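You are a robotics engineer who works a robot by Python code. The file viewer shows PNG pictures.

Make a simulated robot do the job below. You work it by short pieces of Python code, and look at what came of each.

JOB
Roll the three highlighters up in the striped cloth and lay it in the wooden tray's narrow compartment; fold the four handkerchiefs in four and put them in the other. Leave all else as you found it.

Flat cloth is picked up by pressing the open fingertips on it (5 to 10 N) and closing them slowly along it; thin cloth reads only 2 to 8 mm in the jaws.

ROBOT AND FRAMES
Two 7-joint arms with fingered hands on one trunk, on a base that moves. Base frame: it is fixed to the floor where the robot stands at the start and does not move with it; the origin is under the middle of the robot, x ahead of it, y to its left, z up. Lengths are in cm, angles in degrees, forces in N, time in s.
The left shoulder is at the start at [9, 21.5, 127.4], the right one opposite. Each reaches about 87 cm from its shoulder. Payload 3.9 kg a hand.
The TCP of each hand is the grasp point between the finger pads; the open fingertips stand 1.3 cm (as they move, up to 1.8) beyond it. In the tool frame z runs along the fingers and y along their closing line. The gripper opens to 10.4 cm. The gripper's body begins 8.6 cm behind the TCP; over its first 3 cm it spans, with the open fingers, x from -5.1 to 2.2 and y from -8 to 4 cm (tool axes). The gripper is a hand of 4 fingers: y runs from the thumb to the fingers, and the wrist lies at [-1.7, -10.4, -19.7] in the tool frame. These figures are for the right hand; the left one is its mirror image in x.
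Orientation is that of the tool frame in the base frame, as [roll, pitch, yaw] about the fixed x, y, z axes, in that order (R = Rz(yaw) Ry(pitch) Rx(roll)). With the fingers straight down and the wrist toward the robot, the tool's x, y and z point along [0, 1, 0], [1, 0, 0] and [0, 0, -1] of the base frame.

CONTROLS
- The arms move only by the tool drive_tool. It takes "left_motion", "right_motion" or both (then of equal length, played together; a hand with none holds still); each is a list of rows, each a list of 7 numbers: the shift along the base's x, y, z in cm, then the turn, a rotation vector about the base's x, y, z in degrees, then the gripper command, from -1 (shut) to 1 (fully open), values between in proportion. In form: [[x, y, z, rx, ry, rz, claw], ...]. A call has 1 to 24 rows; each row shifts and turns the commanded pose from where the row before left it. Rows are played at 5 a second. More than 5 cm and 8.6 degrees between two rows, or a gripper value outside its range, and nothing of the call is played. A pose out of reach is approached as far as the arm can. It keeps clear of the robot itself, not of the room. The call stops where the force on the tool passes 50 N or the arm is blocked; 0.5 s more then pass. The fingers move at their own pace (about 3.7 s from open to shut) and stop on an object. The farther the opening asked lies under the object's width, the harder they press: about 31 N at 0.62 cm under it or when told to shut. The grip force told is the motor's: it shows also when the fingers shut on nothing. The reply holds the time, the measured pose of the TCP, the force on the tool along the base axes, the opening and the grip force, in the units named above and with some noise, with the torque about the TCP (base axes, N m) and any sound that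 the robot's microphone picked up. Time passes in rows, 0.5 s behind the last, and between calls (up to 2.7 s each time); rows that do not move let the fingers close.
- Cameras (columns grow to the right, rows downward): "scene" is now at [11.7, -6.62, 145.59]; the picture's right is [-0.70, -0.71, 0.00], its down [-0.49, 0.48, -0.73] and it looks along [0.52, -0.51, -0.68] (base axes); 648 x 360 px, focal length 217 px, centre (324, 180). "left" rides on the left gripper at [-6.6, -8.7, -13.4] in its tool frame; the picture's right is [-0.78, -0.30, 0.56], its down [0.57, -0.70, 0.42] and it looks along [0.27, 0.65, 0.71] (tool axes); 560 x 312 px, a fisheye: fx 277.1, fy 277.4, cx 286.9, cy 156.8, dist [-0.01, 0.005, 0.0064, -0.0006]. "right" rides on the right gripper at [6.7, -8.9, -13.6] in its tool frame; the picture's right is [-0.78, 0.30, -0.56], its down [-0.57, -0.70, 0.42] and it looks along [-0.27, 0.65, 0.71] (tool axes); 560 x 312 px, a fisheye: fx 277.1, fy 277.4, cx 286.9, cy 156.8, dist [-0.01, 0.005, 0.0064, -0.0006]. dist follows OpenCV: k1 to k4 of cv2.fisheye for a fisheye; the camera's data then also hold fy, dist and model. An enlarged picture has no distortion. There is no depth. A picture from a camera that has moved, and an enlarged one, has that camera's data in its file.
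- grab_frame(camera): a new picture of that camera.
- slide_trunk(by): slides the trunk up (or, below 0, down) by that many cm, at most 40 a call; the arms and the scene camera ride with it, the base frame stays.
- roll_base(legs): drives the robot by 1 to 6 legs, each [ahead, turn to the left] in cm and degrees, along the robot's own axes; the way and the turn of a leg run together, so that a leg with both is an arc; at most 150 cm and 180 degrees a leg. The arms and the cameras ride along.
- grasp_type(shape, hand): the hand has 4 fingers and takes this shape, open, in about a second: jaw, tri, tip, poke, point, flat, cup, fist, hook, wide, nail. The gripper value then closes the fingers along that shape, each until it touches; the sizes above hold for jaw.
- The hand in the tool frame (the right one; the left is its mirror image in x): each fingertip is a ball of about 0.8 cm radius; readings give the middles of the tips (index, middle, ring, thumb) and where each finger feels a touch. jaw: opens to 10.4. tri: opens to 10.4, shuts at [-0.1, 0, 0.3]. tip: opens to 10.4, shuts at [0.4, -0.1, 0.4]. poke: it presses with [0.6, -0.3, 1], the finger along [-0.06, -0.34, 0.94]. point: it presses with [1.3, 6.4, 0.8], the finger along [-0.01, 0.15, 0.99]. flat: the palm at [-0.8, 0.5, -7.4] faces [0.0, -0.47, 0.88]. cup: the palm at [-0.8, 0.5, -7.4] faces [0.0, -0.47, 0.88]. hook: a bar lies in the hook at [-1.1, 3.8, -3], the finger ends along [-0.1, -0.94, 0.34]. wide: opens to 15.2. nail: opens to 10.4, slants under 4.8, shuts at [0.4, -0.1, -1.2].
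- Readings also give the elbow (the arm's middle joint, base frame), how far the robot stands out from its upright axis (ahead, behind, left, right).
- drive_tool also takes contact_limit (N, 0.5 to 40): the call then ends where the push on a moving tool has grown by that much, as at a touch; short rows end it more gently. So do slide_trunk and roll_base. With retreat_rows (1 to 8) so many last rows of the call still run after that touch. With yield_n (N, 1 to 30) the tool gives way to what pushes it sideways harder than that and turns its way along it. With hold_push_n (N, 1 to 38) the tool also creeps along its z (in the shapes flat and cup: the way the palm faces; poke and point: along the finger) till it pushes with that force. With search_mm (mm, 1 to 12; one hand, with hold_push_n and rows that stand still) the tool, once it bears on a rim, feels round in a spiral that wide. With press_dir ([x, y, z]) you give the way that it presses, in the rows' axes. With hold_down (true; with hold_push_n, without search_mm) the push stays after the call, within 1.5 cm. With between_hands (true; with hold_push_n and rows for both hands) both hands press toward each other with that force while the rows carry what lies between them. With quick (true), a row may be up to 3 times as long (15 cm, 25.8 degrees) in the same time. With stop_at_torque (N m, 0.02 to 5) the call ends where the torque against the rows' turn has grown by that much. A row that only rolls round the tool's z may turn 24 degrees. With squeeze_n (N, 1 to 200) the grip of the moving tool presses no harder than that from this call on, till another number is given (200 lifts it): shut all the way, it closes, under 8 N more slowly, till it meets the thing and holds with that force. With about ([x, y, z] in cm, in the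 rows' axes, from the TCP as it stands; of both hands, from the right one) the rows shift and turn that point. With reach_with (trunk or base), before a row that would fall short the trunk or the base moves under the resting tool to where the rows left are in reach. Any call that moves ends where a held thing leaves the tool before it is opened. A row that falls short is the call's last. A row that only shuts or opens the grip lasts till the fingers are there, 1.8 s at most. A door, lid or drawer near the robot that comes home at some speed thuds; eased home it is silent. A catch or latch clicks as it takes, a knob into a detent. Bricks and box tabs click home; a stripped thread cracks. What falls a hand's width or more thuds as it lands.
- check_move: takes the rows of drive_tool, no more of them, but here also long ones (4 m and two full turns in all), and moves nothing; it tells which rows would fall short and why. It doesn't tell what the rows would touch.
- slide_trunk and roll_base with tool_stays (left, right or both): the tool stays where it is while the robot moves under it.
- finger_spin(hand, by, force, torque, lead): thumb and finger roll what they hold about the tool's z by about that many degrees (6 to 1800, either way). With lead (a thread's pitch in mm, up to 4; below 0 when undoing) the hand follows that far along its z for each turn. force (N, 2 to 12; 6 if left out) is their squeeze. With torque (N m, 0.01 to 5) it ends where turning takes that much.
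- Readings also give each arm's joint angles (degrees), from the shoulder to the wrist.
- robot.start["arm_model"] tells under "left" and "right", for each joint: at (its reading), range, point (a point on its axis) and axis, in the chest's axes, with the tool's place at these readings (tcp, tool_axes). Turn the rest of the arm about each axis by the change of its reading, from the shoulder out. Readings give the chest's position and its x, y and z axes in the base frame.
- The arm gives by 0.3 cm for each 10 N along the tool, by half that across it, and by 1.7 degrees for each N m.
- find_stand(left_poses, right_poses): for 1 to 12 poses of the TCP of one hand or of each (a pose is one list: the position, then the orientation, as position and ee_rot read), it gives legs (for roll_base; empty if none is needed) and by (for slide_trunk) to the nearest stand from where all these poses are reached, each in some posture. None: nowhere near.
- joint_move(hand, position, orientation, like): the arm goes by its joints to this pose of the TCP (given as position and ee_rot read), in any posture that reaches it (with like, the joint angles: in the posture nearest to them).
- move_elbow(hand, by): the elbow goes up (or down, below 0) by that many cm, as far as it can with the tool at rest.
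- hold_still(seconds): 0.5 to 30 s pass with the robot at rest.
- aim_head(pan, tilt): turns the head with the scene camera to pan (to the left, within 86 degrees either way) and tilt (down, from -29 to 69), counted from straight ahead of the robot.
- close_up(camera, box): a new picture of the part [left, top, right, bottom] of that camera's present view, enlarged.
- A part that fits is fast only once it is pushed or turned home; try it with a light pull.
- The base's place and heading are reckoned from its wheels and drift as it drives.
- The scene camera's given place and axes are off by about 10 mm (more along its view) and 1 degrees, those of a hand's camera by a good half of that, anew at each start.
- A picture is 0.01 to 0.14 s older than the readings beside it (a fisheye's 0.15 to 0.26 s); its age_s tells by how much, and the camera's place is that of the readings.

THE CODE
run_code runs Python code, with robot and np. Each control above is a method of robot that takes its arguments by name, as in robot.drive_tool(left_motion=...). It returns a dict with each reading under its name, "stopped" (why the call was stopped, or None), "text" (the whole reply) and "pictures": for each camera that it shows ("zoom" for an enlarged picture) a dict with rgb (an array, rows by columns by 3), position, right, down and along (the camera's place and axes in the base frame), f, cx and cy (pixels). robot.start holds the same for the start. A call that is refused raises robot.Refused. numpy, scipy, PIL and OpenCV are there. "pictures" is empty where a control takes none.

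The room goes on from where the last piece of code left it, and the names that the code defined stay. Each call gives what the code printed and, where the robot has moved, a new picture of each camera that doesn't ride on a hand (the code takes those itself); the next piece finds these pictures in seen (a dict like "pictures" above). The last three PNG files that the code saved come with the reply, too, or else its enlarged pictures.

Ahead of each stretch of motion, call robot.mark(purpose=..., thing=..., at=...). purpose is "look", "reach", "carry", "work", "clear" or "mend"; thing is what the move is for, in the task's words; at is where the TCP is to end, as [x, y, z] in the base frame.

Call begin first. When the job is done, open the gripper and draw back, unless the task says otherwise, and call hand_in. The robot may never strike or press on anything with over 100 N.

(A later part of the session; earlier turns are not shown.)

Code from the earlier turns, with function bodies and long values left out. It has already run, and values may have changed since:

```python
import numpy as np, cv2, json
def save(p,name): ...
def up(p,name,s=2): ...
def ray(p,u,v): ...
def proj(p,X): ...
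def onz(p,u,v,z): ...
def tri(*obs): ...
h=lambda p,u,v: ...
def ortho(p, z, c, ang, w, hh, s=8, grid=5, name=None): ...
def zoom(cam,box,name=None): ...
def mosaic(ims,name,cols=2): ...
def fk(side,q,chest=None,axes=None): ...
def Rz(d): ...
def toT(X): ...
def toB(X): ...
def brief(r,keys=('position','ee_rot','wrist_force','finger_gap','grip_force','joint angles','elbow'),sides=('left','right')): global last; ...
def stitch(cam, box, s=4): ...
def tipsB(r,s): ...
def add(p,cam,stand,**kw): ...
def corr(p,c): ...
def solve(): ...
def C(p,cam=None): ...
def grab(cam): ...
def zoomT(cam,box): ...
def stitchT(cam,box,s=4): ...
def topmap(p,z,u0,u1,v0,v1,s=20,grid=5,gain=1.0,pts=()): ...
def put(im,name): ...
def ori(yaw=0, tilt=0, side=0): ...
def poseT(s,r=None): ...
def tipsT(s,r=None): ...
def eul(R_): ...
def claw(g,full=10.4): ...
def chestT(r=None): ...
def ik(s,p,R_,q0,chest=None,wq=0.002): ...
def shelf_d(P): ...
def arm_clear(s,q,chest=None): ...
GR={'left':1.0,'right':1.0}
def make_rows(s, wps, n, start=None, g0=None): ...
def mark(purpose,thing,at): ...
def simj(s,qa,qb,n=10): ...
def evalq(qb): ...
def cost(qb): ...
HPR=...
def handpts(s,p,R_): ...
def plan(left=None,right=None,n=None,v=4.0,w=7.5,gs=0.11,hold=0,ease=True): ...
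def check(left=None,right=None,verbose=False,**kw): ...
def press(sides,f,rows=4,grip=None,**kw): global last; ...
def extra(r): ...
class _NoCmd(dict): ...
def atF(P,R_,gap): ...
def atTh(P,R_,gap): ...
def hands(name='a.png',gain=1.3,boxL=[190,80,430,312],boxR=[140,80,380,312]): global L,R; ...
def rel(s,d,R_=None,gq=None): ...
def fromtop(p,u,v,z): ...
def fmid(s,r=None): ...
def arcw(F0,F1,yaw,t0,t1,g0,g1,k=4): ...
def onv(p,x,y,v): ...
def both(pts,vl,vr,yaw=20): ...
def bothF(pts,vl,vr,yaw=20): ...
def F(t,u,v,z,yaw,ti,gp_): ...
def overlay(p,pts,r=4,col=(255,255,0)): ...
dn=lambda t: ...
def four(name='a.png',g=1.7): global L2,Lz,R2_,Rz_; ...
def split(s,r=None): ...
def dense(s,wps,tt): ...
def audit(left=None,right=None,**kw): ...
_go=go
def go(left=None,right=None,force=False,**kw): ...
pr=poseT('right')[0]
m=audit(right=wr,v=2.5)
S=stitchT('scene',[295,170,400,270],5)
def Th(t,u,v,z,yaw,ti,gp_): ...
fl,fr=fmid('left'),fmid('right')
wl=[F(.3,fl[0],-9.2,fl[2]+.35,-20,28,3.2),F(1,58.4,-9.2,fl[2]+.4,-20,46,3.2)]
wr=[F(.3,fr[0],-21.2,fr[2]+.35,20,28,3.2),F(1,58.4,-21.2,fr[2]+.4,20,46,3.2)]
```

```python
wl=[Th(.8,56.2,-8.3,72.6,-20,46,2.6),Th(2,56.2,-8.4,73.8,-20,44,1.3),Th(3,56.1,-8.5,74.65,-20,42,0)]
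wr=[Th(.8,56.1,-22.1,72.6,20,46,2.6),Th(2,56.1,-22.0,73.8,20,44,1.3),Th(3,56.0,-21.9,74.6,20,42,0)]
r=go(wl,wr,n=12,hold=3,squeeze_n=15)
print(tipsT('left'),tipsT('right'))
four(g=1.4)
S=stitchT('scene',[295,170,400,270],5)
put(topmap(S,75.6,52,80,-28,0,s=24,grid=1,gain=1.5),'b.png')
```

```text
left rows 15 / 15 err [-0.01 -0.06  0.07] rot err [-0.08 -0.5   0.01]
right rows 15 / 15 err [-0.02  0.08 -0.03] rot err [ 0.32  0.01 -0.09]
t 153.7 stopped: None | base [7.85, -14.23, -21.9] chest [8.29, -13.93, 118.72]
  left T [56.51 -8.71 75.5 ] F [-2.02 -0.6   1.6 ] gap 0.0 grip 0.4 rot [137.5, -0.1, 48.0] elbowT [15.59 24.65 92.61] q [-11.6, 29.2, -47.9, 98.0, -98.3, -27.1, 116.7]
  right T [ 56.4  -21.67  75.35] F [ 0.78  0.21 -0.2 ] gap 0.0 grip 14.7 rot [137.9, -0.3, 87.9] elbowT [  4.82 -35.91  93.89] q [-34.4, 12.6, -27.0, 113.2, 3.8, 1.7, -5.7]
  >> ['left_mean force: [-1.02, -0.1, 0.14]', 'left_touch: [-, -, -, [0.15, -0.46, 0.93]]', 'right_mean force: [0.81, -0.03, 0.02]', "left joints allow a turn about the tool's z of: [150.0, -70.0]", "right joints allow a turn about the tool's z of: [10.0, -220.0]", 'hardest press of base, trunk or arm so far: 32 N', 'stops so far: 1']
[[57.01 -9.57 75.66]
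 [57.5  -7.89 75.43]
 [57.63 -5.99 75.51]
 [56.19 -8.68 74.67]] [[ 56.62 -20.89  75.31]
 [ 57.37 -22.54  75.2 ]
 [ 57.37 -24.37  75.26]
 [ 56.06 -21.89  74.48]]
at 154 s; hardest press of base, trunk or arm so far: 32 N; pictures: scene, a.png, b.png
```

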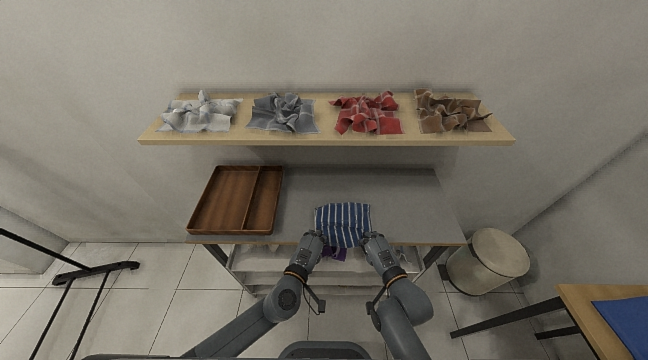

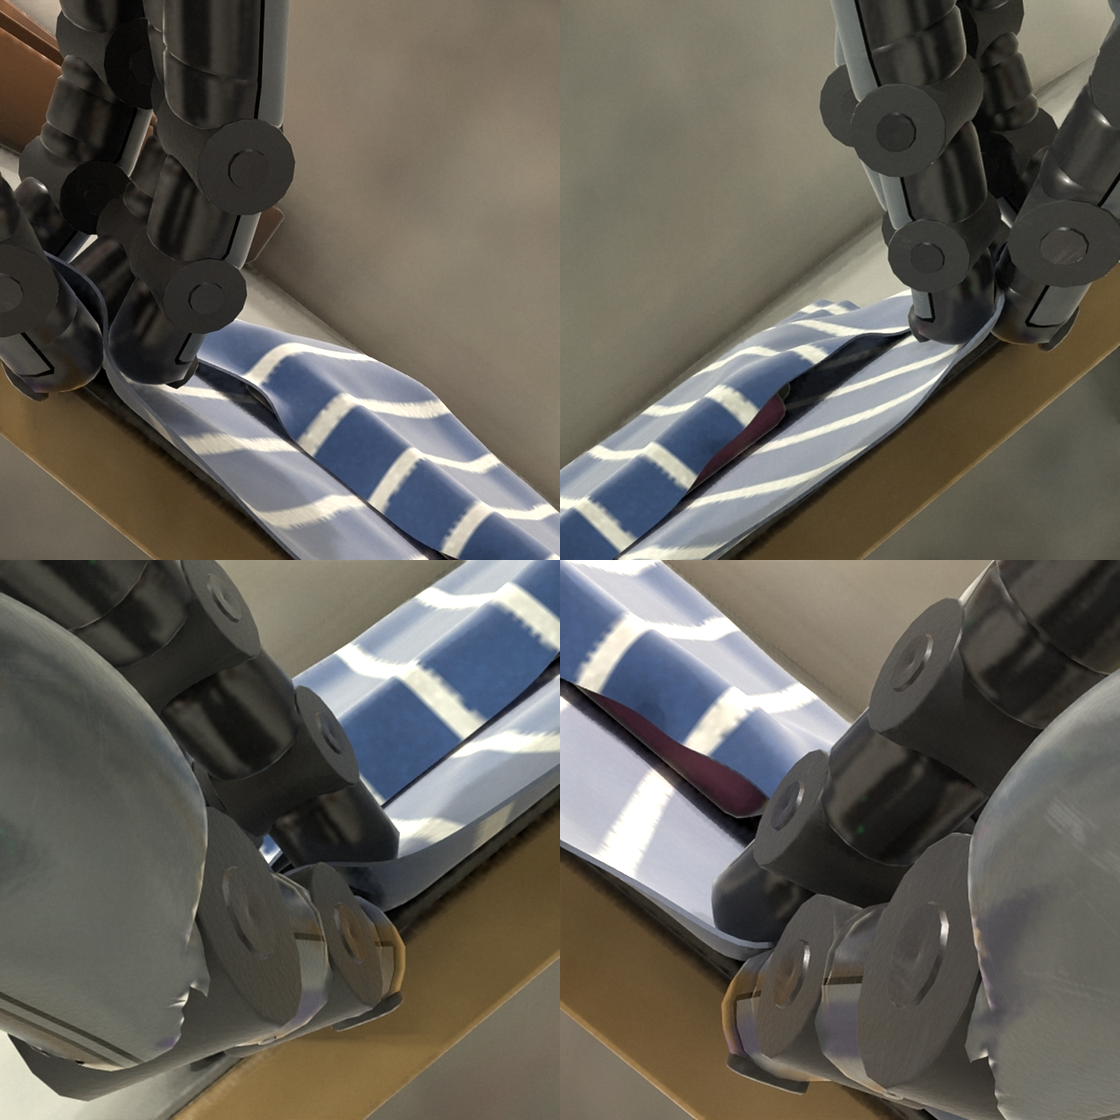

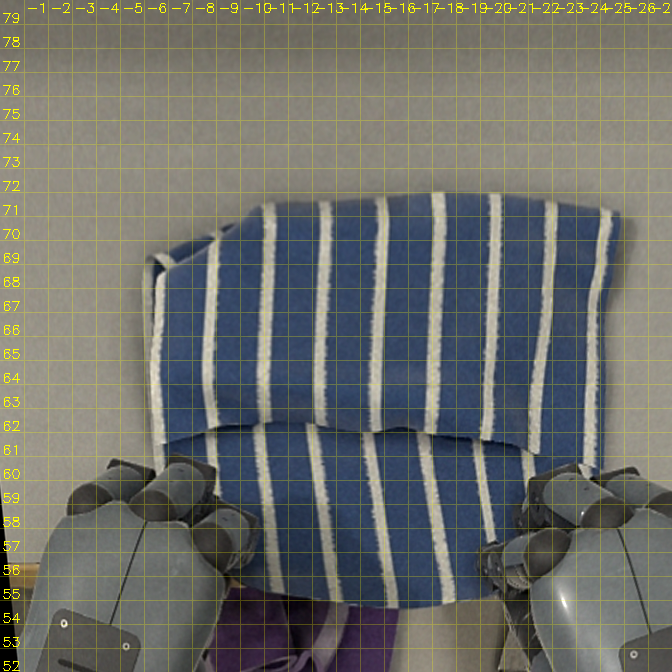

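```python
def both(pts,vl,vr,yaw=20):
    return [(t,[u,vl,z],ori(-yaw,ti),g_) for t,u,z,ti,g_ in pts],[(t,[u,vr,z],ori(yaw,ti),g_) for t,u,z,ti,g_ in pts]
GR['left']=GR['right']=-1
wl,wr=both([(1,57.2,78,36,None),(2,60.5,80.2,27,None),(3,66,80.8,20,None),(4,72,80.3,15,None),(4.8,76,79.6,12,None)],-8.7,-21.7)
check(wl,wr,v=1.1,w=5)
mark('work','striped cloth: roll it round the highlighters',[80,-21.7,78])
r=go(wl,wr,v=1.1,w=5)
hands('c.png',boxL=[230,40,500,310],boxR=[70,40,340,310],gain=1.5)
S=stitchT('scene',[295,170,400,270],5)
put(topmap(S,74.8,56,84,-28,0,s=24,grid=1,gain=1.5),'b.png')
```

```text
rows 22
every row is in reach
left shelf clearance arm 4.8 hand 4.0; lowest body z 74.6; ikerr 0.00 q [ 31.  26. -53.  89.   6. -49.  48.] elbow [37.46 21.3  96.82] wrist [63.13 -2.23 96.65]
right shelf clearance arm 4.8 hand 4.0; lowest body z 74.5; ikerr 0.00 q [ 13.   8. -18.  95.  10. -55.   3.] elbow [ 29.36 -34.86  91.28] wrist [ 63.14 -28.17  96.66]
hand-hand clearance 4.3
left rows 22 / 22 err [-0.01 -0.   -0.01] rot err [0.04 0.41 0.01]
right rows 22 / 22 err [ 0.04 -0.03  0.03] rot err [-0.12 -0.26  0.01]
t 158.6 stopped: None | base [7.85, -14.23, -21.9] chest [8.32, -13.95, 118.74]
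  left T [75.99 -8.7  79.59] F [ 0.08 -1.26  0.3 ] gap 0.0 grip 6.8 rot [168.4, 0.1, 48.0] elbowT [36.   19.28 95.11] q [27.3, 20.5, -46.5, 88.7, 5.0, -51.2, 40.0]
  right T [ 76.04 -21.73  79.63] F [-0.1   1.04  0.  ] gap 0.0 grip 14.9 rot [167.8, 0.2, 88.0] elbowT [ 29.84 -37.54  91.9 ] q [13.5, 14.0, -22.3, 95.1, 11.1, -52.8, 9.2]
  >> ["left joints allow a turn about the tool's z of: [120.0, -50.0]", "right joints allow a turn about the tool's z of: [40.0, -190.0]", 'hardest press of base, trunk or arm so far: 32 N', 'stops so far: 1']
at 159 s; hardest press of base, trunk or arm so far: 32 N; pictures: scene, c.png, b.png
```

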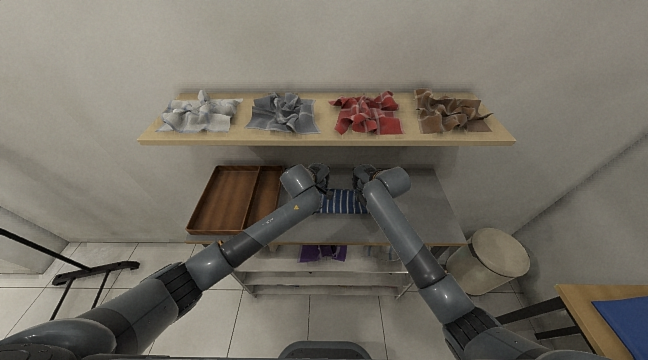

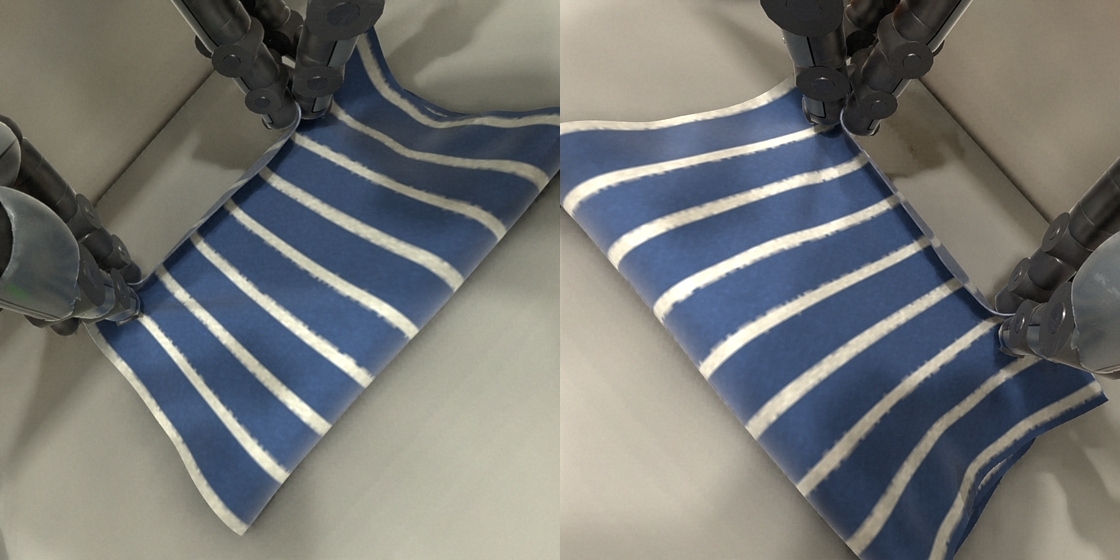

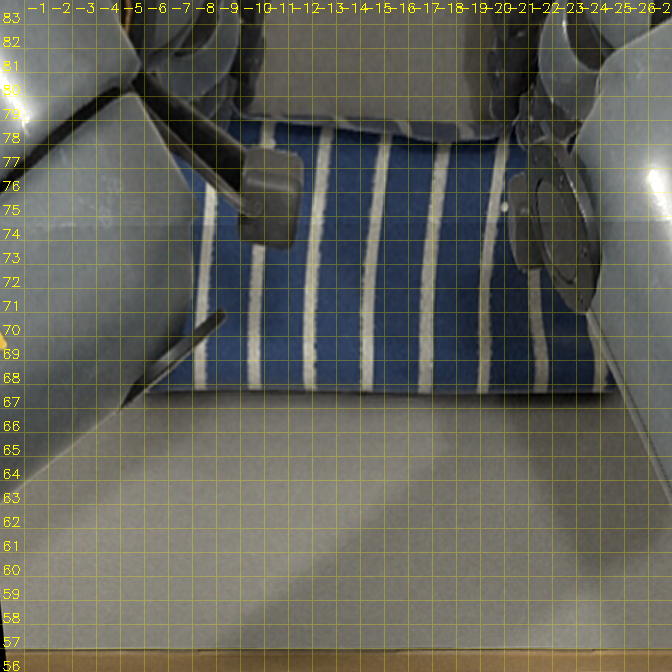

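```python
wl,wr=both([(1,78.8,78.6,9,None),(2,81,77.0,5,None)],-8.7,-21.7)
check(wl,wr,v=1.0)
r=go(wl,wr,v=1.0)
hands('c.png',boxL=[230,40,500,310],boxR=[70,40,340,310],gain=1.5)
S=stitchT('scene',[295,160,400,260],5)
put(topmap(S,74.8,60,88,-28,0,s=24,grid=1,gain=1.5),'b.png')
```

```text
rows 7
every row is in reach
left shelf clearance arm 4.1 hand 3.2; lowest body z 81.5; ikerr 0.00 q [ 39.  15. -47.  70.  17. -49.  34.] elbow [40.82 15.76 98.02] wrist [70.18 -2.97 95.67]
right shelf clearance arm 4.1 hand 3.2; lowest body z 81.5; ikerr 0.00 q [ 27.  13. -22.  76.  17. -54.   7.] elbow [ 36.33 -35.9   94.64] wrist [ 70.19 -27.42  95.68]
hand-hand clearance 3.3
left rows 7 / 7 err [0.01 0.   0.02] rot err [-0.04 -0.41 -0.29]
right rows 7 / 7 err [ 0.03  0.   -0.04] rot err [-0.13  0.06 -0.09]
t 160.5 stopped: None | base [7.85, -14.23, -21.9] chest [8.32, -13.94, 118.72]
  left T [81.01 -8.7  77.02] F [-0.29 -1.41  0.2 ] gap 0.0 grip 6.4 rot [174.6, -0.1, 47.7] elbowT [40.83 16.09 98.08] q [39.0, 16.2, -48.0, 69.9, 16.8, -48.5, 34.7]
  right T [ 81.03 -21.7   76.96] F [-0.12  1.36  0.1 ] gap 0.0 grip 15.5 rot [175.1, 0.1, 87.9] elbowT [ 36.39 -35.89  94.72] q [27.0, 12.5, -22.4, 76.0, 16.8, -53.8, 7.6]
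  >> ["left joints allow a turn about the tool's z of: [60.0, -40.0]", "right joints allow a turn about the tool's z of: [30.0, -70.0]", 'hardest press of base, trunk or arm so far: 32 N', 'stops so far: 1']
at 160 s; hardest press of base, trunk or arm so far: 32 N; pictures: scene, c.png, b.png
```

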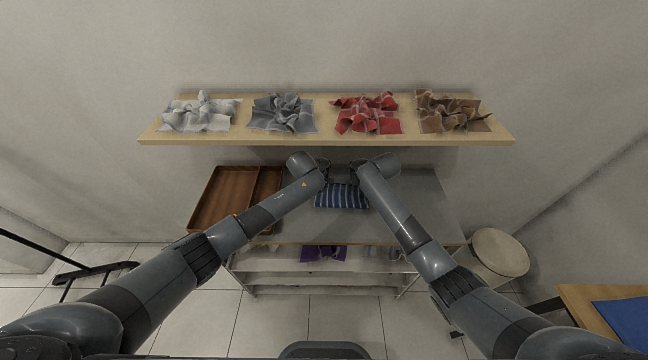

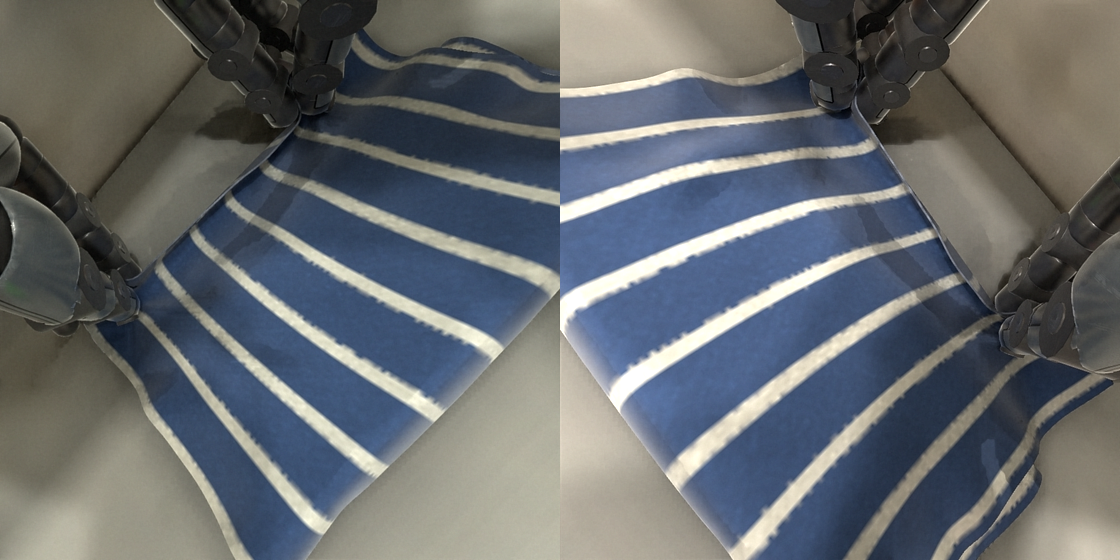

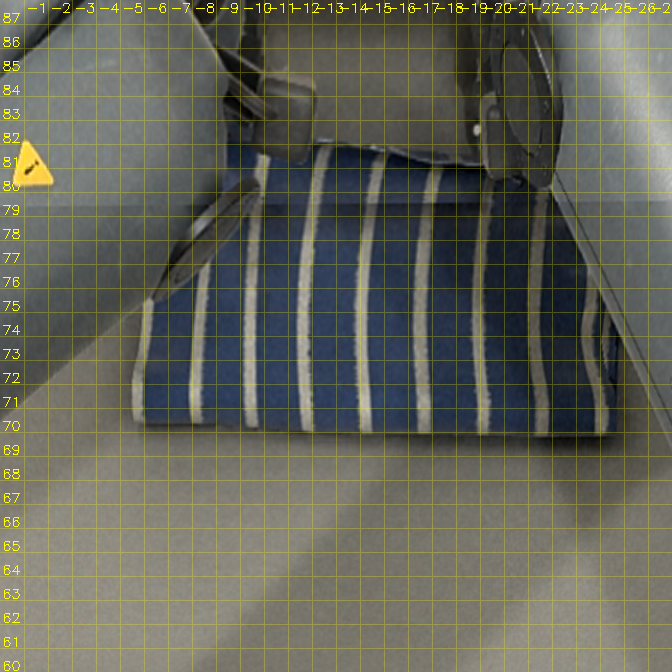

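```python
mark('clear','striped cloth',[83,-21.7,78.5])
wl,wr=both([(1,81.8,76.7,2,claw(1.5)),(2,83.2,76.6,0,claw(2.2)),(3,83.2,78.6,3,claw(2.6))],-8.7,-21.7)
r=go(wl,wr,v=.9,gs=.1,quiet=True)
mark('reach','rolled cloth',[73.8,-14.6,77.9])
wl=[(1,[76,-3,79.6],ori(-22,12),None),(2,[64,10,83],ori(-25,25),None),(3,[54,26,88],ori(-25,30),None)]
wr=[(1,[79.5,-20,78.9],ori(15,2),claw(5)),(2,[75,-15.5,78.8],ori(3,0),claw(8.5)),(3,[73.9,-14.7,78.0],ori(-1,0),claw(10.2))]
check(wl,wr,v=3.5,gs=.11)
r=go(wl,wr,v=3.5,gs=.11,hold=1)
hands('c.png',boxL=[280,0,440,160],boxR=[70,40,340,310],gain=1.5)
put(topmap(grab('right'),74.8,64,88,-26,-2,s=26,grid=1,gain=1.6),'b.png')
```

```text
>> ["left joints allow a turn about the tool's z of: [50.0, -40.0]", "right joints allow a turn about the tool's z of: [30.0, -60.0]", 'hardest press of base, trunk or arm so far: 32 N', 'stops so far: 1']
rows 17
every row is in reach
left shelf clearance arm 2.7 hand 1.8; lowest body z 83.1; ikerr 0.00 q [-54.  71.   8. 126.  15.  10.  38.] elbow [  6.28  38.32 114.92] wrist [37.6  35.5  99.79]
right shelf clearance arm 2.1 hand 1.2; lowest body z 83.0; ikerr 0.00 q [ 20.   3. -30.  85. -10. -70.  40.] elbow [ 32.58 -31.13  92.41] wrist [ 63.43 -16.2   97.66]
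hand-hand clearance 3.1
left rows 18 / 18 err [-0.05 -0.1   0.09] rot err [-0.09  0.04 -0.09]
right rows 18 / 18 err [-0.04 -0.02 -0.03] rot err [-0.1   0.1   0.11]
t 166.3 stopped: None | base [7.86, -14.23, -21.9] chest [8.35, -13.95, 118.74]
  left T [53.95 25.9  88.09] F [-0.02 -0.22  0.1 ] gap 2.63 grip 0.1 rot [150.0, 0.1, 42.9] elbowT [  6.18  38.32 114.99] q [-54.7, 70.8, 7.8, 126.0, 15.3, 9.5, 38.2]
  right T [ 73.86 -14.72  77.97] F [0.  0.  0.1] gap 9.95 grip 0.1 rot [-179.9, 0.1, 67.1] elbowT [ 34.93 -35.72  93.8 ] q [24.7, 13.3, -40.2, 87.1, -1.4, -71.2, 49.7]
  >> ["left joints allow a turn about the tool's z of: [280.0, -150.0]", "right joints allow a turn about the tool's z of: [70.0, -120.0]", 'hardest press of base, trunk or arm so far: 32 N', 'stops so far: 1']
at 166 s; hardest press of base, trunk or arm so far: 32 N; pictures: scene, c.png, b.png
```

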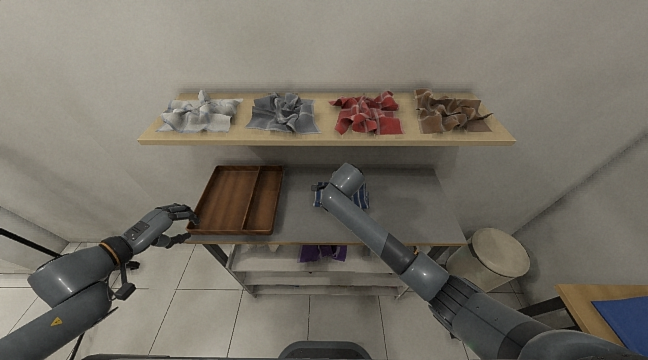

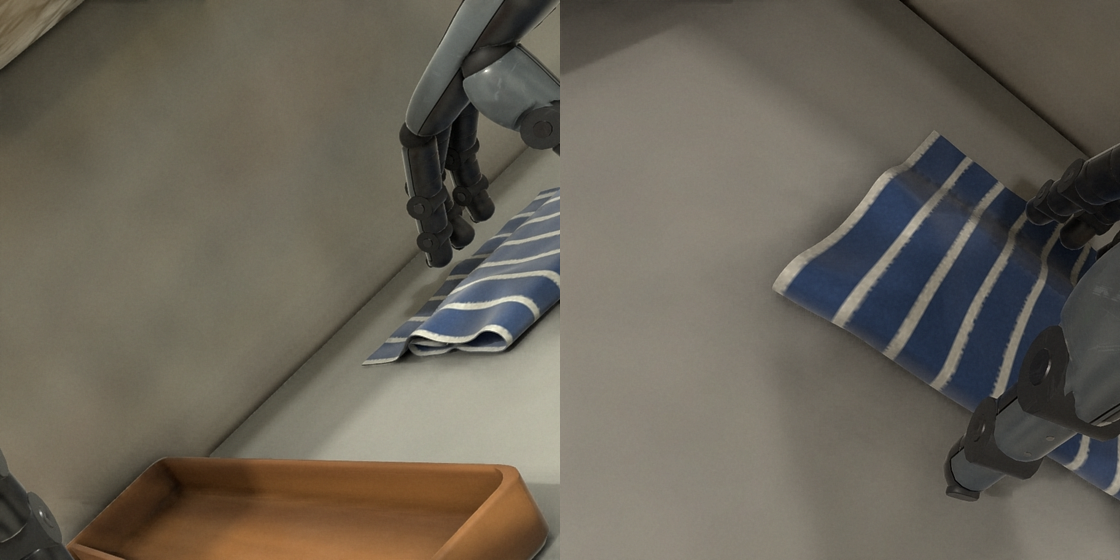

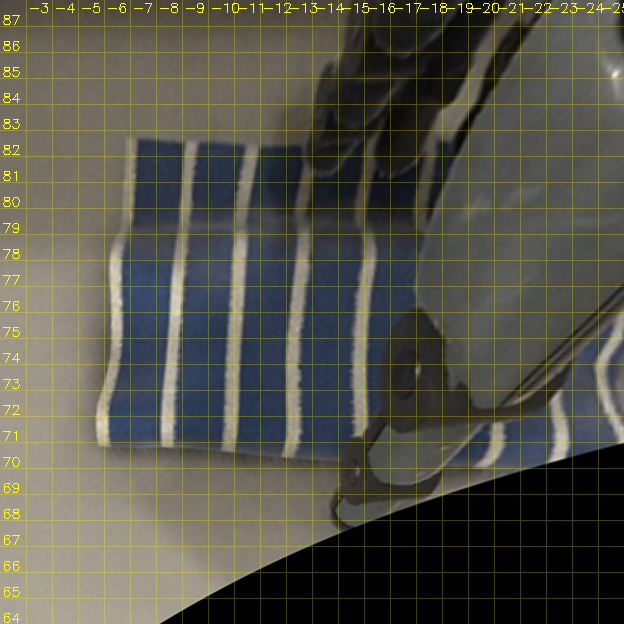

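```python
Lz=zoomT('left',[385,75,445,125]); put(np.clip(Lz['rgb']*1.5,0,255).astype(np.uint8),'a.png')
c0=chestT()[0]
for dz in (0,-6,-10):
    ch=c0+[0,0,dz]
    for p,R_ in [([73.9,-14.7,75.6],ori(-1)),([70.5,2,79.4],ori(90,3)),([70.5,11.9,79.2],ori(90,0)),([70.5,11.9,79.2],ori(90,0,-12))]:
        q,e=ik('right',np.array(p),R_,np.array([35,25,-35,70,60,-75,-50.]),ch); print(dz,p,'e %.1f'%e,q.round(0),*arm_clear('right',q,ch))
```

```text
0 [73.9, -14.7, 75.6] e 0.0 [ 20.   3. -31.  82. -11. -67.  41.] 5.961564178765139 [ 32.32 -31.2   92.25] [ 63.44 -16.2   95.26]
0 [70.5, 2, 79.4] e 0.0 [ 46.   4. -39.  65.  62. -68. -48.] 1.9157045115381521 [ 43.07 -29.23 100.1 ] [72.18 -9.45 98.48]
0 [70.5, 11.9, 79.2] e 0.0 [ 64. -13. -41.  33.  65. -59. -51.] 0.56619867065411 [ 44.41 -18.62 107.09] [72.18  1.46 98.86]
0 [70.5, 11.9, 79.2] e 0.0 [ 51.  -7. -47.  56.  48. -55. -42.] 1.6212348061512358 [ 42.66 -22.67 101.7 ] [68.06  1.46 98.78]
-6 [73.9, -14.7, 75.6] e 0.0 [ 22.   4. -30.  90.  -8. -76.  39.] 5.961767585409142 [ 33.5  -31.56  86.78] [ 63.43 -16.2   95.26]
-6 [70.5, 2, 79.4] e 0.0 [ 48.   7. -37.  73.  62. -74. -42.] 1.9155905988659185 [ 43.96 -30.25  95.01] [72.18 -9.45 98.48]
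-6 [70.5, 11.9, 79.2] e 0.0 [ 62.  -8. -40.  49.  61. -67. -42.] 1.5420370878168939 [ 45.2  -21.15 100.22] [72.18  1.46 98.86]
-6 [70.5, 11.9, 79.2] e 0.0 [ 53.  -5. -45.  65.  47. -63. -37.] 1.6212252563808391 [ 43.7  -23.78  96.44] [68.06  1.46 98.78]
-10 [73.9, -14.7, 75.6] e 0.0 [ 24.   4. -30.  94.  -6. -82.  38.] 5.961871378989654 [ 34.71 -31.66  83.39] [ 63.43 -16.2   95.26]
-10 [70.5, 2, 79.4] e 0.0 [ 50.   8. -35.  77.  63. -78. -38.] 1.915507925188578 [ 44.75 -30.6   91.99] [72.18 -9.45 98.48]
-10 [70.5, 11.9, 79.2] e 0.0 [ 63.  -6. -39.  55.  61. -71. -38.] 1.54204319502756 [ 45.86 -21.87  96.84] [72.18  1.46 98.86]
-10 [70.5, 11.9, 79.2] e 0.0 [ 55.  -3. -44.  69.  48. -67. -34.] 1.621207130750733 [ 44.55 -24.13  93.41] [68.06  1.46 98.78]
at 166 s; hardest press of base, trunk or arm so far: 32 N; pictures: a.png
```

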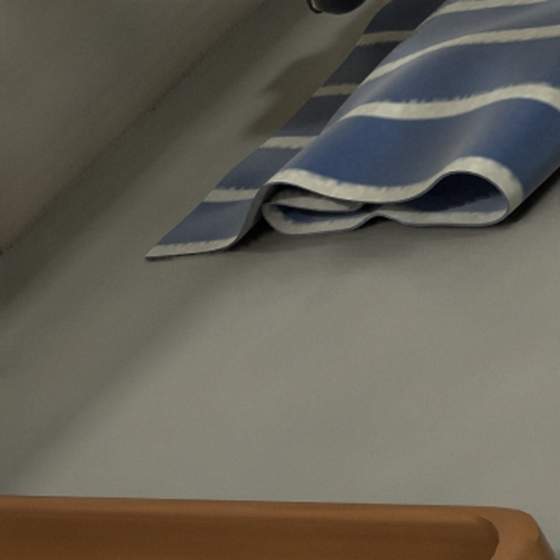

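```python
Lz=zoomT('left',[290,110,470,290]); S=stitchT('scene',[230,155,300,245],6)
mosaic([np.clip(Lz['rgb']*1.4,0,255).astype(np.uint8),np.clip(S['rgb']*1.4,0,255).astype(np.uint8)],'a.png')
```

```text
at 166 s; hardest press of base, trunk or arm so far: 32 N; pictures: a.png
```

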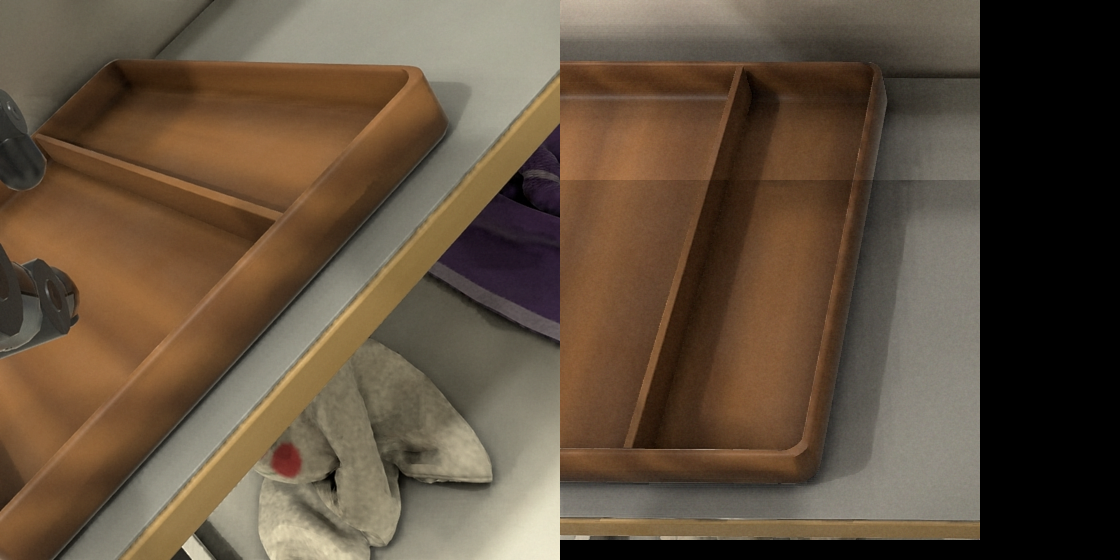

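```python
print('rim FR inner',tri((Lz,408,70),(S,241,447)),'div F',tri((Lz,279,217),(S,69,446)),'div B',tri((Lz,40,138),(S,179,68)),'rim BR',tri((Lz,119,62),(S,313,66)))
print('front wall foot',onz(S,120,482,74.3),'rim front',[onz(S,120,453,z) for z in (77.3,77.8)], 'table edge',onz(S,120,519,74.3))
r=robot.slide_trunk(by=-7,tool_stays='both'); brief(r)
mark('reach','rolled cloth',[74.1,-14.7,75.7])
r=go(right=[(1,[74.1,-14.7,75.85],ori(-3,0),claw(10.2))],v=.8,quiet=True)
r=press(['right'],1.5,3,press_dir=[0,0,-1])
R=zoomT('right',[130,60,370,300]); save(R,'a.png')
```

```text
rim FR inner (array([59.56,  7.66, 77.54]), [0.15, 0.15]) div F (array([59.56, 16.86, 77.35]), [0.23, 0.23]) div B (array([88.31, 16.78, 77.  ]), [0.57, 0.57]) rim BR (array([87.96,  7.42, 77.28]), [0.82, 0.82])
front wall foot [59.3  14.95 74.3 ] rim front [array([59.43, 14.2 , 77.3 ]), array([59.15, 14.  , 77.8 ])] table edge [57.12 14.42 74.3 ]
t 168.1 stopped: None | base [7.86, -14.23, -21.9] chest [8.35, -13.93, 111.71]
  left T [53.98 25.92 88.06] F [ 0.02 -0.32  0.  ] gap 2.63 grip 0.1 rot [150.0, 0.0, 43.0] elbowT [  5.15  38.21 112.2 ] q [-66.8, 73.2, 25.4, 130.2, 2.5, 10.8, 59.3]
  right T [ 73.84 -14.68  77.99] F [ 0.04 -0.09 -0.3 ] gap 9.95 grip 0.0 rot [-179.9, 0.0, 67.1] elbowT [ 36.45 -35.76  87.69] q [27.8, 13.7, -37.1, 95.3, 1.7, -81.5, 46.9]
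  >> ["right joints allow a turn about the tool's z of: [80.0, -140.0]", 'hardest press of base, trunk or arm so far: 32 N', 'stops so far: 1']
t 170.3 stopped: None | base [7.86, -14.23, -21.9] chest [8.35, -13.92, 111.71]
  right T [ 74.15 -14.68  75.64] F [0.2 0.3 0. ] gap 9.95 grip 0.1 rot [-179.9, 0.1, 65.0] elbowT [ 36.1  -35.38  87.39] q [27.1, 12.8, -38.1, 91.6, -0.5, -78.8, 49.4]
  >> ['left_mean force: [-0.14, -0.3, 0.11]', 'right_mean force: [-0.05, 0.11, -0.2]', 'hardest press of base, trunk or arm so far: 32 N', 'stops so far: 1']
  tips right [[80.03, -13.83, 75.31], [79.97, -16.11, 75.26], [79.86, -18.44, 75.51], [68.19, -14.42, 75.64]]
at 170 s; hardest press of base, trunk or arm so far: 32 N; pictures: scene, a.png
```

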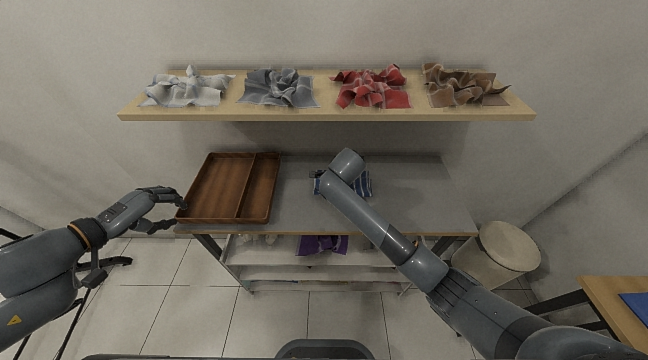

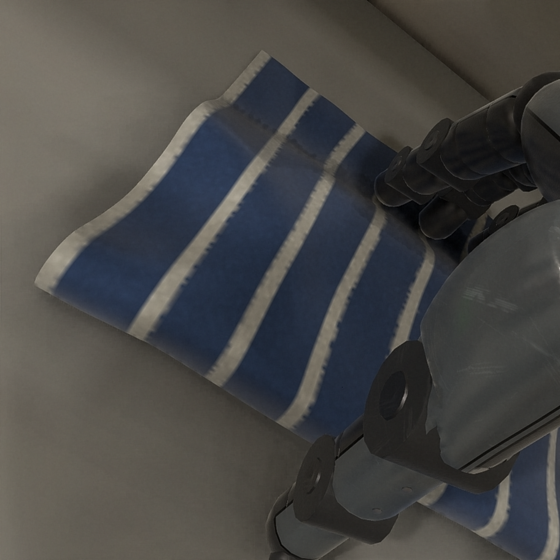

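```python
r=go(right=[(1,[73.85,-14.7,75.66],ori(-3,1),claw(5.8))],gs=.09,hold=3,ease=False,squeeze_n=5)
print(tipsT('right'))
hands('c.png',boxL=[380,30,480,130],boxR=[130,60,370,300],gain=1.5)
```

```text
right rows 13 / 13 err [ 0.   -0.04 -0.06] rot err [0.01 0.1  0.01]
t 173.1 stopped: None | base [7.86, -14.23, -21.9] chest [8.35, -13.92, 111.71]
  right T [ 73.85 -14.74  75.6 ] F [-0.28 -0.11  0.6 ] gap 6.88 grip 5.4 rot [179.1, 0.0, 65.0] elbowT [ 35.55 -35.68  87.11] q [26.1, 13.2, -38.5, 92.8, -1.7, -78.2, 49.9]
  >> ['left_mean force: [-0.13, -0.32, 0.11]', 'right_mean force: [0.28, -0.08, 0.08]', 'right_touch: [-, -, -, [-0.09, -3.7, 0.3]]', "right joints allow a turn about the tool's z of: [80.0, -140.0]", 'hardest press of base, trunk or arm so far: 32 N', 'stops so far: 1']
[[ 77.88 -13.99  75.29]
 [ 77.68 -16.01  75.22]
 [ 77.49 -18.24  75.67]
 [ 69.34 -14.39  75.18]]
at 173 s; hardest press of base, trunk or arm so far: 32 N; pictures: scene, c.png
```

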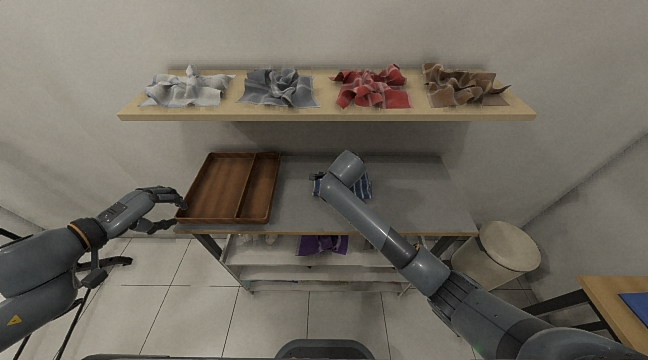

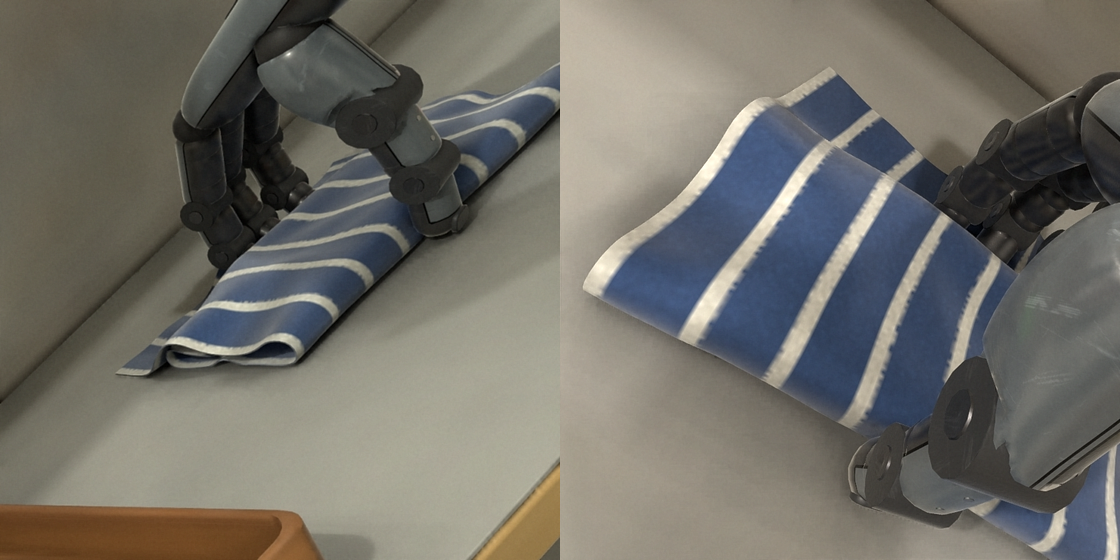

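```python
Lz=zoomT('left',[380,45,450,115]); Rz_=zoomT('right',[210,70,330,190])
mosaic([np.clip(x['rgb']*1.7,0,255).astype(np.uint8) for x in (Lz,Rz_)],'a.png')
put(topmap(grab('right'),74.4,66,86,-22,-2,s=30,grid=1,gain=1.7),'b.png')
```

```text
at 173 s; hardest press of base, trunk or arm so far: 32 N; pictures: a.png, b.png
```

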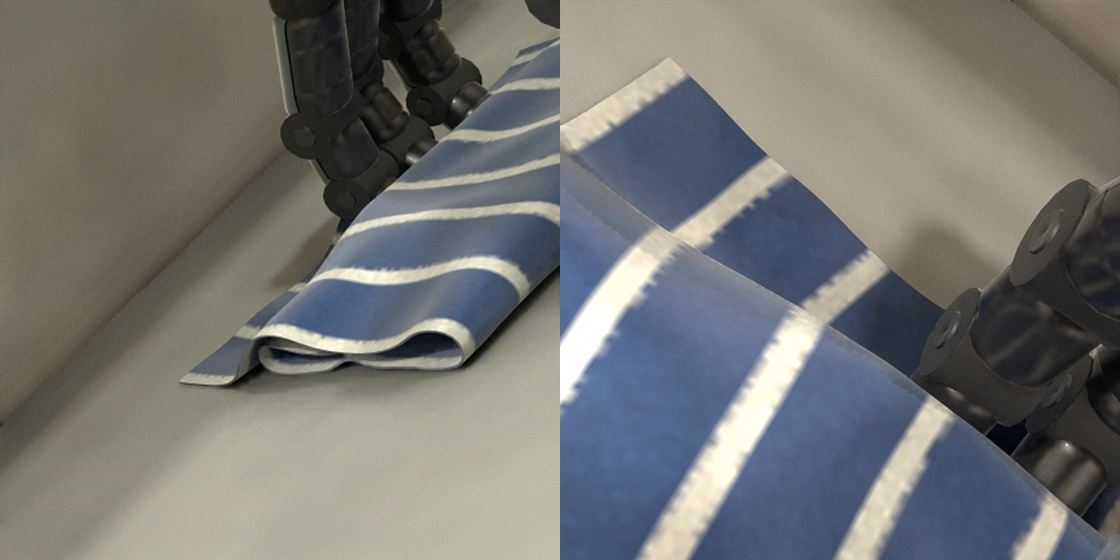

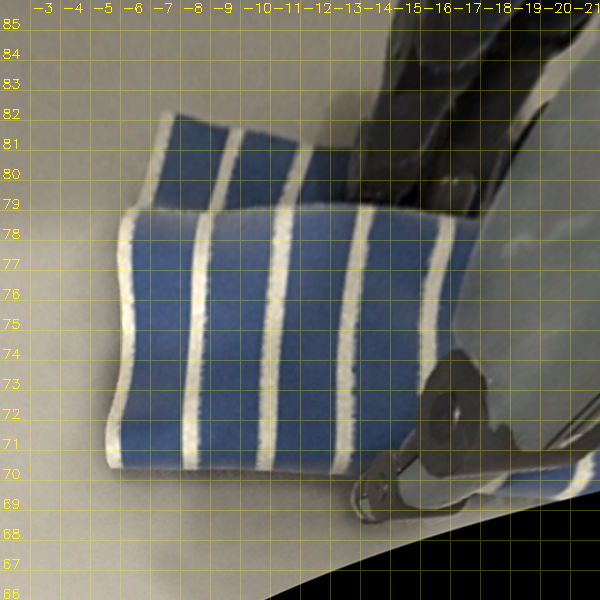

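```python
c_,ax_=chestT(); t,Rt,pts,axs=fk('right',np.array(last['right_joint angles']),c_,ax_); print(pts[5],axs[5],axs[6])
Sx=zoomT('scene',[310,130,400,190]); Lw=grab('left')
qw=proj(Lw,pts[5]); print(qw)
im=overlay(Sx,[pts[5]]+[pts[5]+axs[5]*k for k in (-5,5)]+[pts[5]+[0,0,k] for k in (3,4,5,6)])
put(im,'a.png'); up(Lw,'l.png')
```

```text
[ 63.05 -15.83  95.12] [ 0.57 -0.67  0.47] [ 0.61 -0.03 -0.79]
[433.68 -49.23]
at 173 s; hardest press of base, trunk or arm so far: 32 N; pictures: a.png, l.png
```

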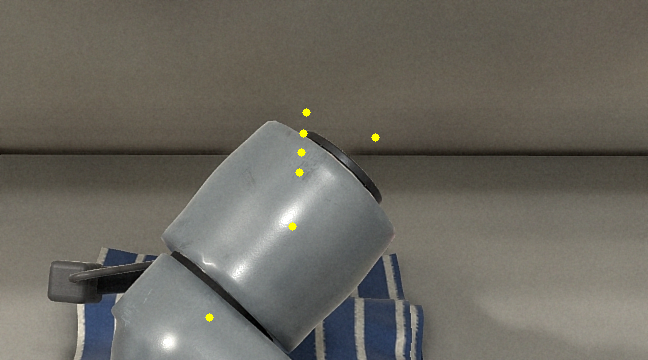

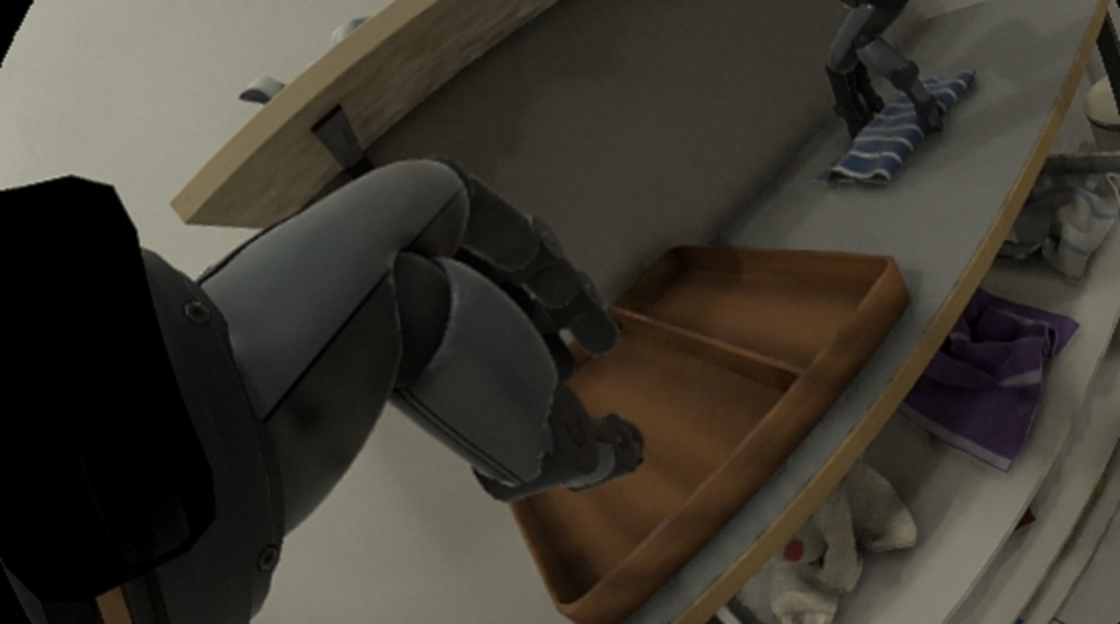

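```python
def arm_clear(s,q,chest=None):
    c,ax=chestT(); c=c if chest is None else chest
    t,Rt,pts,axs=fk(s,q,c,ax); a6=axs[5]*(1 if s=='right' else -1)
    e=pts[5]-5.8*a6
    P=np.vstack([pts[5]+a6*1.5,pts[5]-a6*1.5,e+np.linspace(0,1,8)[:,None]*(pts[4]-e),pts[4]+np.linspace(0,1,4)[:,None]*(pts[3]-pts[4])])
    rad=np.array([4,4]+list(np.linspace(3.4,4.2,8))+[4.6]*4)
    return float((shelf_d(P)-rad).min()),pts[3],pts[5]
print('contact case',arm_clear('right',np.array([63.2,2.1,-66.3,24.4,85.6,-93.5,-144.8]),np.array([12.83,-9.81,124.79]))[0])
print('after trunk',arm_clear('right',np.array([61.0,16.8,-63.2,53.2,87.2,-99.8,-130.6]),np.array([12.9,-9.81,118.77]))[0],'before',arm_clear('right',np.array([49.7,11.4,-47.3,50.3,61.4,-100.7,-139.5]),np.array([12.9,-9.81,124.77]))[0])
HPR[-1,3]=4.3
wr=[(1,[73.6,-14.5,78.2],ori(0,1),None),(2,[70.5,-12.5,79.2],ori(25,2),None),(4,[69.5,-5,79.2],ori(75,2),None),(5,[70.2,1,79.2],ori(87,1),None),(6.5,[70.3,9.0,79.1],ori(87,0),None),(7.3,[70.3,11.4,78.2],ori(87,-16),None)]
check(right=wr,v=1.6,w=6,verbose=True)
```

```text
contact case -0.13583949080143976
after trunk 1.0518399067522797 before 0.6258219182379077
rows 27
every row is in reach
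    [ 73.85 -14.74  75.6 ] [ 26.  13. -38.  93.  -2. -78.  50.] e 0.0 cl 6.3 [ 36. -36.  87.]
    [ 73.84 -14.72  76.39] [ 26.  13. -38.  94.  -1. -79.  49.] e 0.0 cl 5.6 [ 36. -36.  87.]
    [ 73.66 -14.56  77.96] [ 27.  14. -38.  96.   0. -81.  47.] e 0.0 cl 4.3 [ 36. -36.  87.]
    [ 72.86 -14.14  78.65] [ 26.  15. -38.  99.   4. -80.  42.] e 0.0 cl 4.1 [ 36. -37.  87.]
    [ 71.98 -13.69  78.91] [ 25.  17. -38. 102.   7. -78.  38.] e 0.0 cl 4.3 [ 35. -38.  87.]
    [ 71.2  -13.23  79.09] [ 25.  19. -38. 105.  11. -77.  33.] e 0.0 cl 4.5 [ 35. -39.  87.]
    [ 70.62 -12.71  79.19] [ 25.  20. -38. 106.  15. -75.  28.] e 0.0 cl 4.5 [ 35. -39.  88.]
    [ 70.37 -12.11  79.2 ] [ 25.  21. -38. 106.  20. -73.  23.] e 0.0 cl 4.3 [ 35. -40.  88.]
    [ 70.18 -11.47  79.2 ] [ 26.  22. -38. 106.  25. -72.  17.] e 0.0 cl 4.0 [ 36. -40.  88.]
    [ 70.02 -10.79  79.2 ] [ 28.  23. -38. 106.  30. -71.  12.] e 0.0 cl 3.7 [ 36. -40.  89.]
    [ 69.88 -10.06  79.2 ] [ 29.  24. -38. 105.  35. -70.   6.] e 0.0 cl 3.4 [ 37. -41.  89.]
    [69.76 -9.27 79.2 ] [ 31.  24. -38. 103.  40. -69.  -0.] e 0.0 cl 3.2 [ 38. -40.  90.]
    [69.66 -8.39 79.2 ] [ 33.  24. -38. 101.  45. -69.  -6.] e 0.0 cl 3.1 [ 39. -40.  90.]
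    [69.58 -7.39 79.2 ] [ 35.  23. -39.  99.  50. -70. -12.] e 0.0 cl 3.1 [ 40. -40.  91.]
    [69.52 -6.18 79.2 ] [ 37.  22. -39.  96.  54. -70. -18.] e 0.0 cl 2.8 [ 41. -39.  92.]
    [69.51 -4.66 79.2 ] [ 40.  21. -40.  93.  58. -71. -24.] e 0.0 cl 2.5 [ 42. -38.  92.]
    [69.68 -3.08 79.2 ] [ 43.  18. -41.  89.  61. -71. -28.] e 0.0 cl 2.4 [ 43. -36.  93.]
    [69.93 -1.51 79.2 ] [ 46.  16. -41.  84.  63. -72. -32.] e 0.0 cl 1.8 [ 44. -35.  94.]
    [70.14  0.06 79.2 ] [ 48.  14. -42.  80.  65. -72. -34.] e 0.0 cl 1.5 [ 44. -33.  95.]
    [70.21  1.65 79.2 ] [ 50.  12. -43.  78.  64. -71. -34.] e 0.0 cl 1.4 [ 45. -32.  95.]
    [70.24  3.23 79.19] [ 52.  10. -44.  75.  64. -71. -34.] e 0.0 cl 1.4 [ 45. -31.  95.]
    [70.27  4.82 79.18] [ 53.   7. -44.  72.  63. -70. -33.] e 0.0 cl 1.4 [ 45. -30.  96.]
    [70.29  6.41 79.16] [ 55.   5. -45.  69.  63. -69. -33.] e 0.0 cl 1.4 [ 46. -28.  97.]
    [70.3   8.   79.13] [ 57.   3. -45.  65.  63. -68. -33.] e 0.0 cl 1.4 [ 46. -27.  97.]
    [70.3   9.58 79.03] [ 60.  -0. -46.  61.  63. -67. -33.] e 0.0 cl 1.4 [ 46. -25.  98.]
    [70.3  10.55 78.7 ] [ 65.  -5. -49.  52.  63. -69. -32.] e 0.0 cl 1.1 [ 46. -22. 100.]
    [70.3  11.15 78.37] [ 72. -11. -50.  39.  64. -70. -33.] e 0.0 cl 0.9 [ 46. -18. 103.]
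    [70.3 11.4 78.2] [ 78. -16. -51.  27.  67. -69. -36.] e 0.0 cl 0.8 [ 45. -15. 105.]
right shelf clearance arm 0.8 hand 1.1; lowest body z 80.5; ikerr 0.00 q [ 78. -16. -51.  27.  67. -69. -36.] elbow [ 44.78 -15.36 105.39] wrist [71.74  6.7  99.97]
at 173 s; hardest press of base, trunk or arm so far: 32 N; pictures: scene
```

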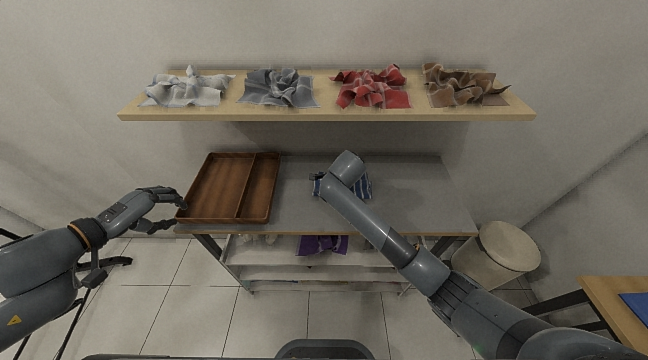

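```python
wr=[(1,[73.6,-14.5,78.2],ori(0,1),None),(2,[70.5,-12.5,79.2],ori(25,2),None),(4,[69.5,-6,79.2],ori(75,2),None),(5,[70.2,-1,79.2],ori(89,1),None),(6.5,[70.3,7.0,79.15],ori(89,0),None)]
mark('carry','rolled cloth',[70.3,12,78.4])
r=go(right=wr,v=1.6,w=6,contact_limit=8)
print(arm_clear('right',np.array(last['right_joint angles']))[0])
Lz=zoomT('left',[300,30,480,210]); R=zoomT('right',[90,40,360,310]); S=zoomT('scene',[220,140,340,235])
mosaic([np.clip(x['rgb']*1.5,0,255).astype(np.uint8) for x in (Lz,R,S)],'a.png')
```

```text
right rows 24 / 24 err [-0.06  0.05  0.04] rot err [-0.01 -0.3  -0.09]
t 184.0 stopped: None | base [7.86, -14.23, -21.9] chest [8.36, -13.91, 111.67]
  right T [70.24  7.05 79.19] F [ 0.   0.  -0.8] gap 6.73 grip 5.1 rot [-180.0, 0.3, 156.9] elbowT [ 46.6  -28.29  98.01] q [58.6, 6.3, -49.2, 67.2, 68.4, -66.4, -33.8]
  >> ['right_touch: [-, -, -, [0.02, -3.74, 0.29]]', "right joints allow a turn about the tool's z of: [100.0, -30.0]", 'hardest press of base, trunk or arm so far: 32 N', 'stops so far: 1']
1.2205554232608251
at 184 s; hardest press of base, trunk or arm so far: 32 N; pictures: scene, a.png
```

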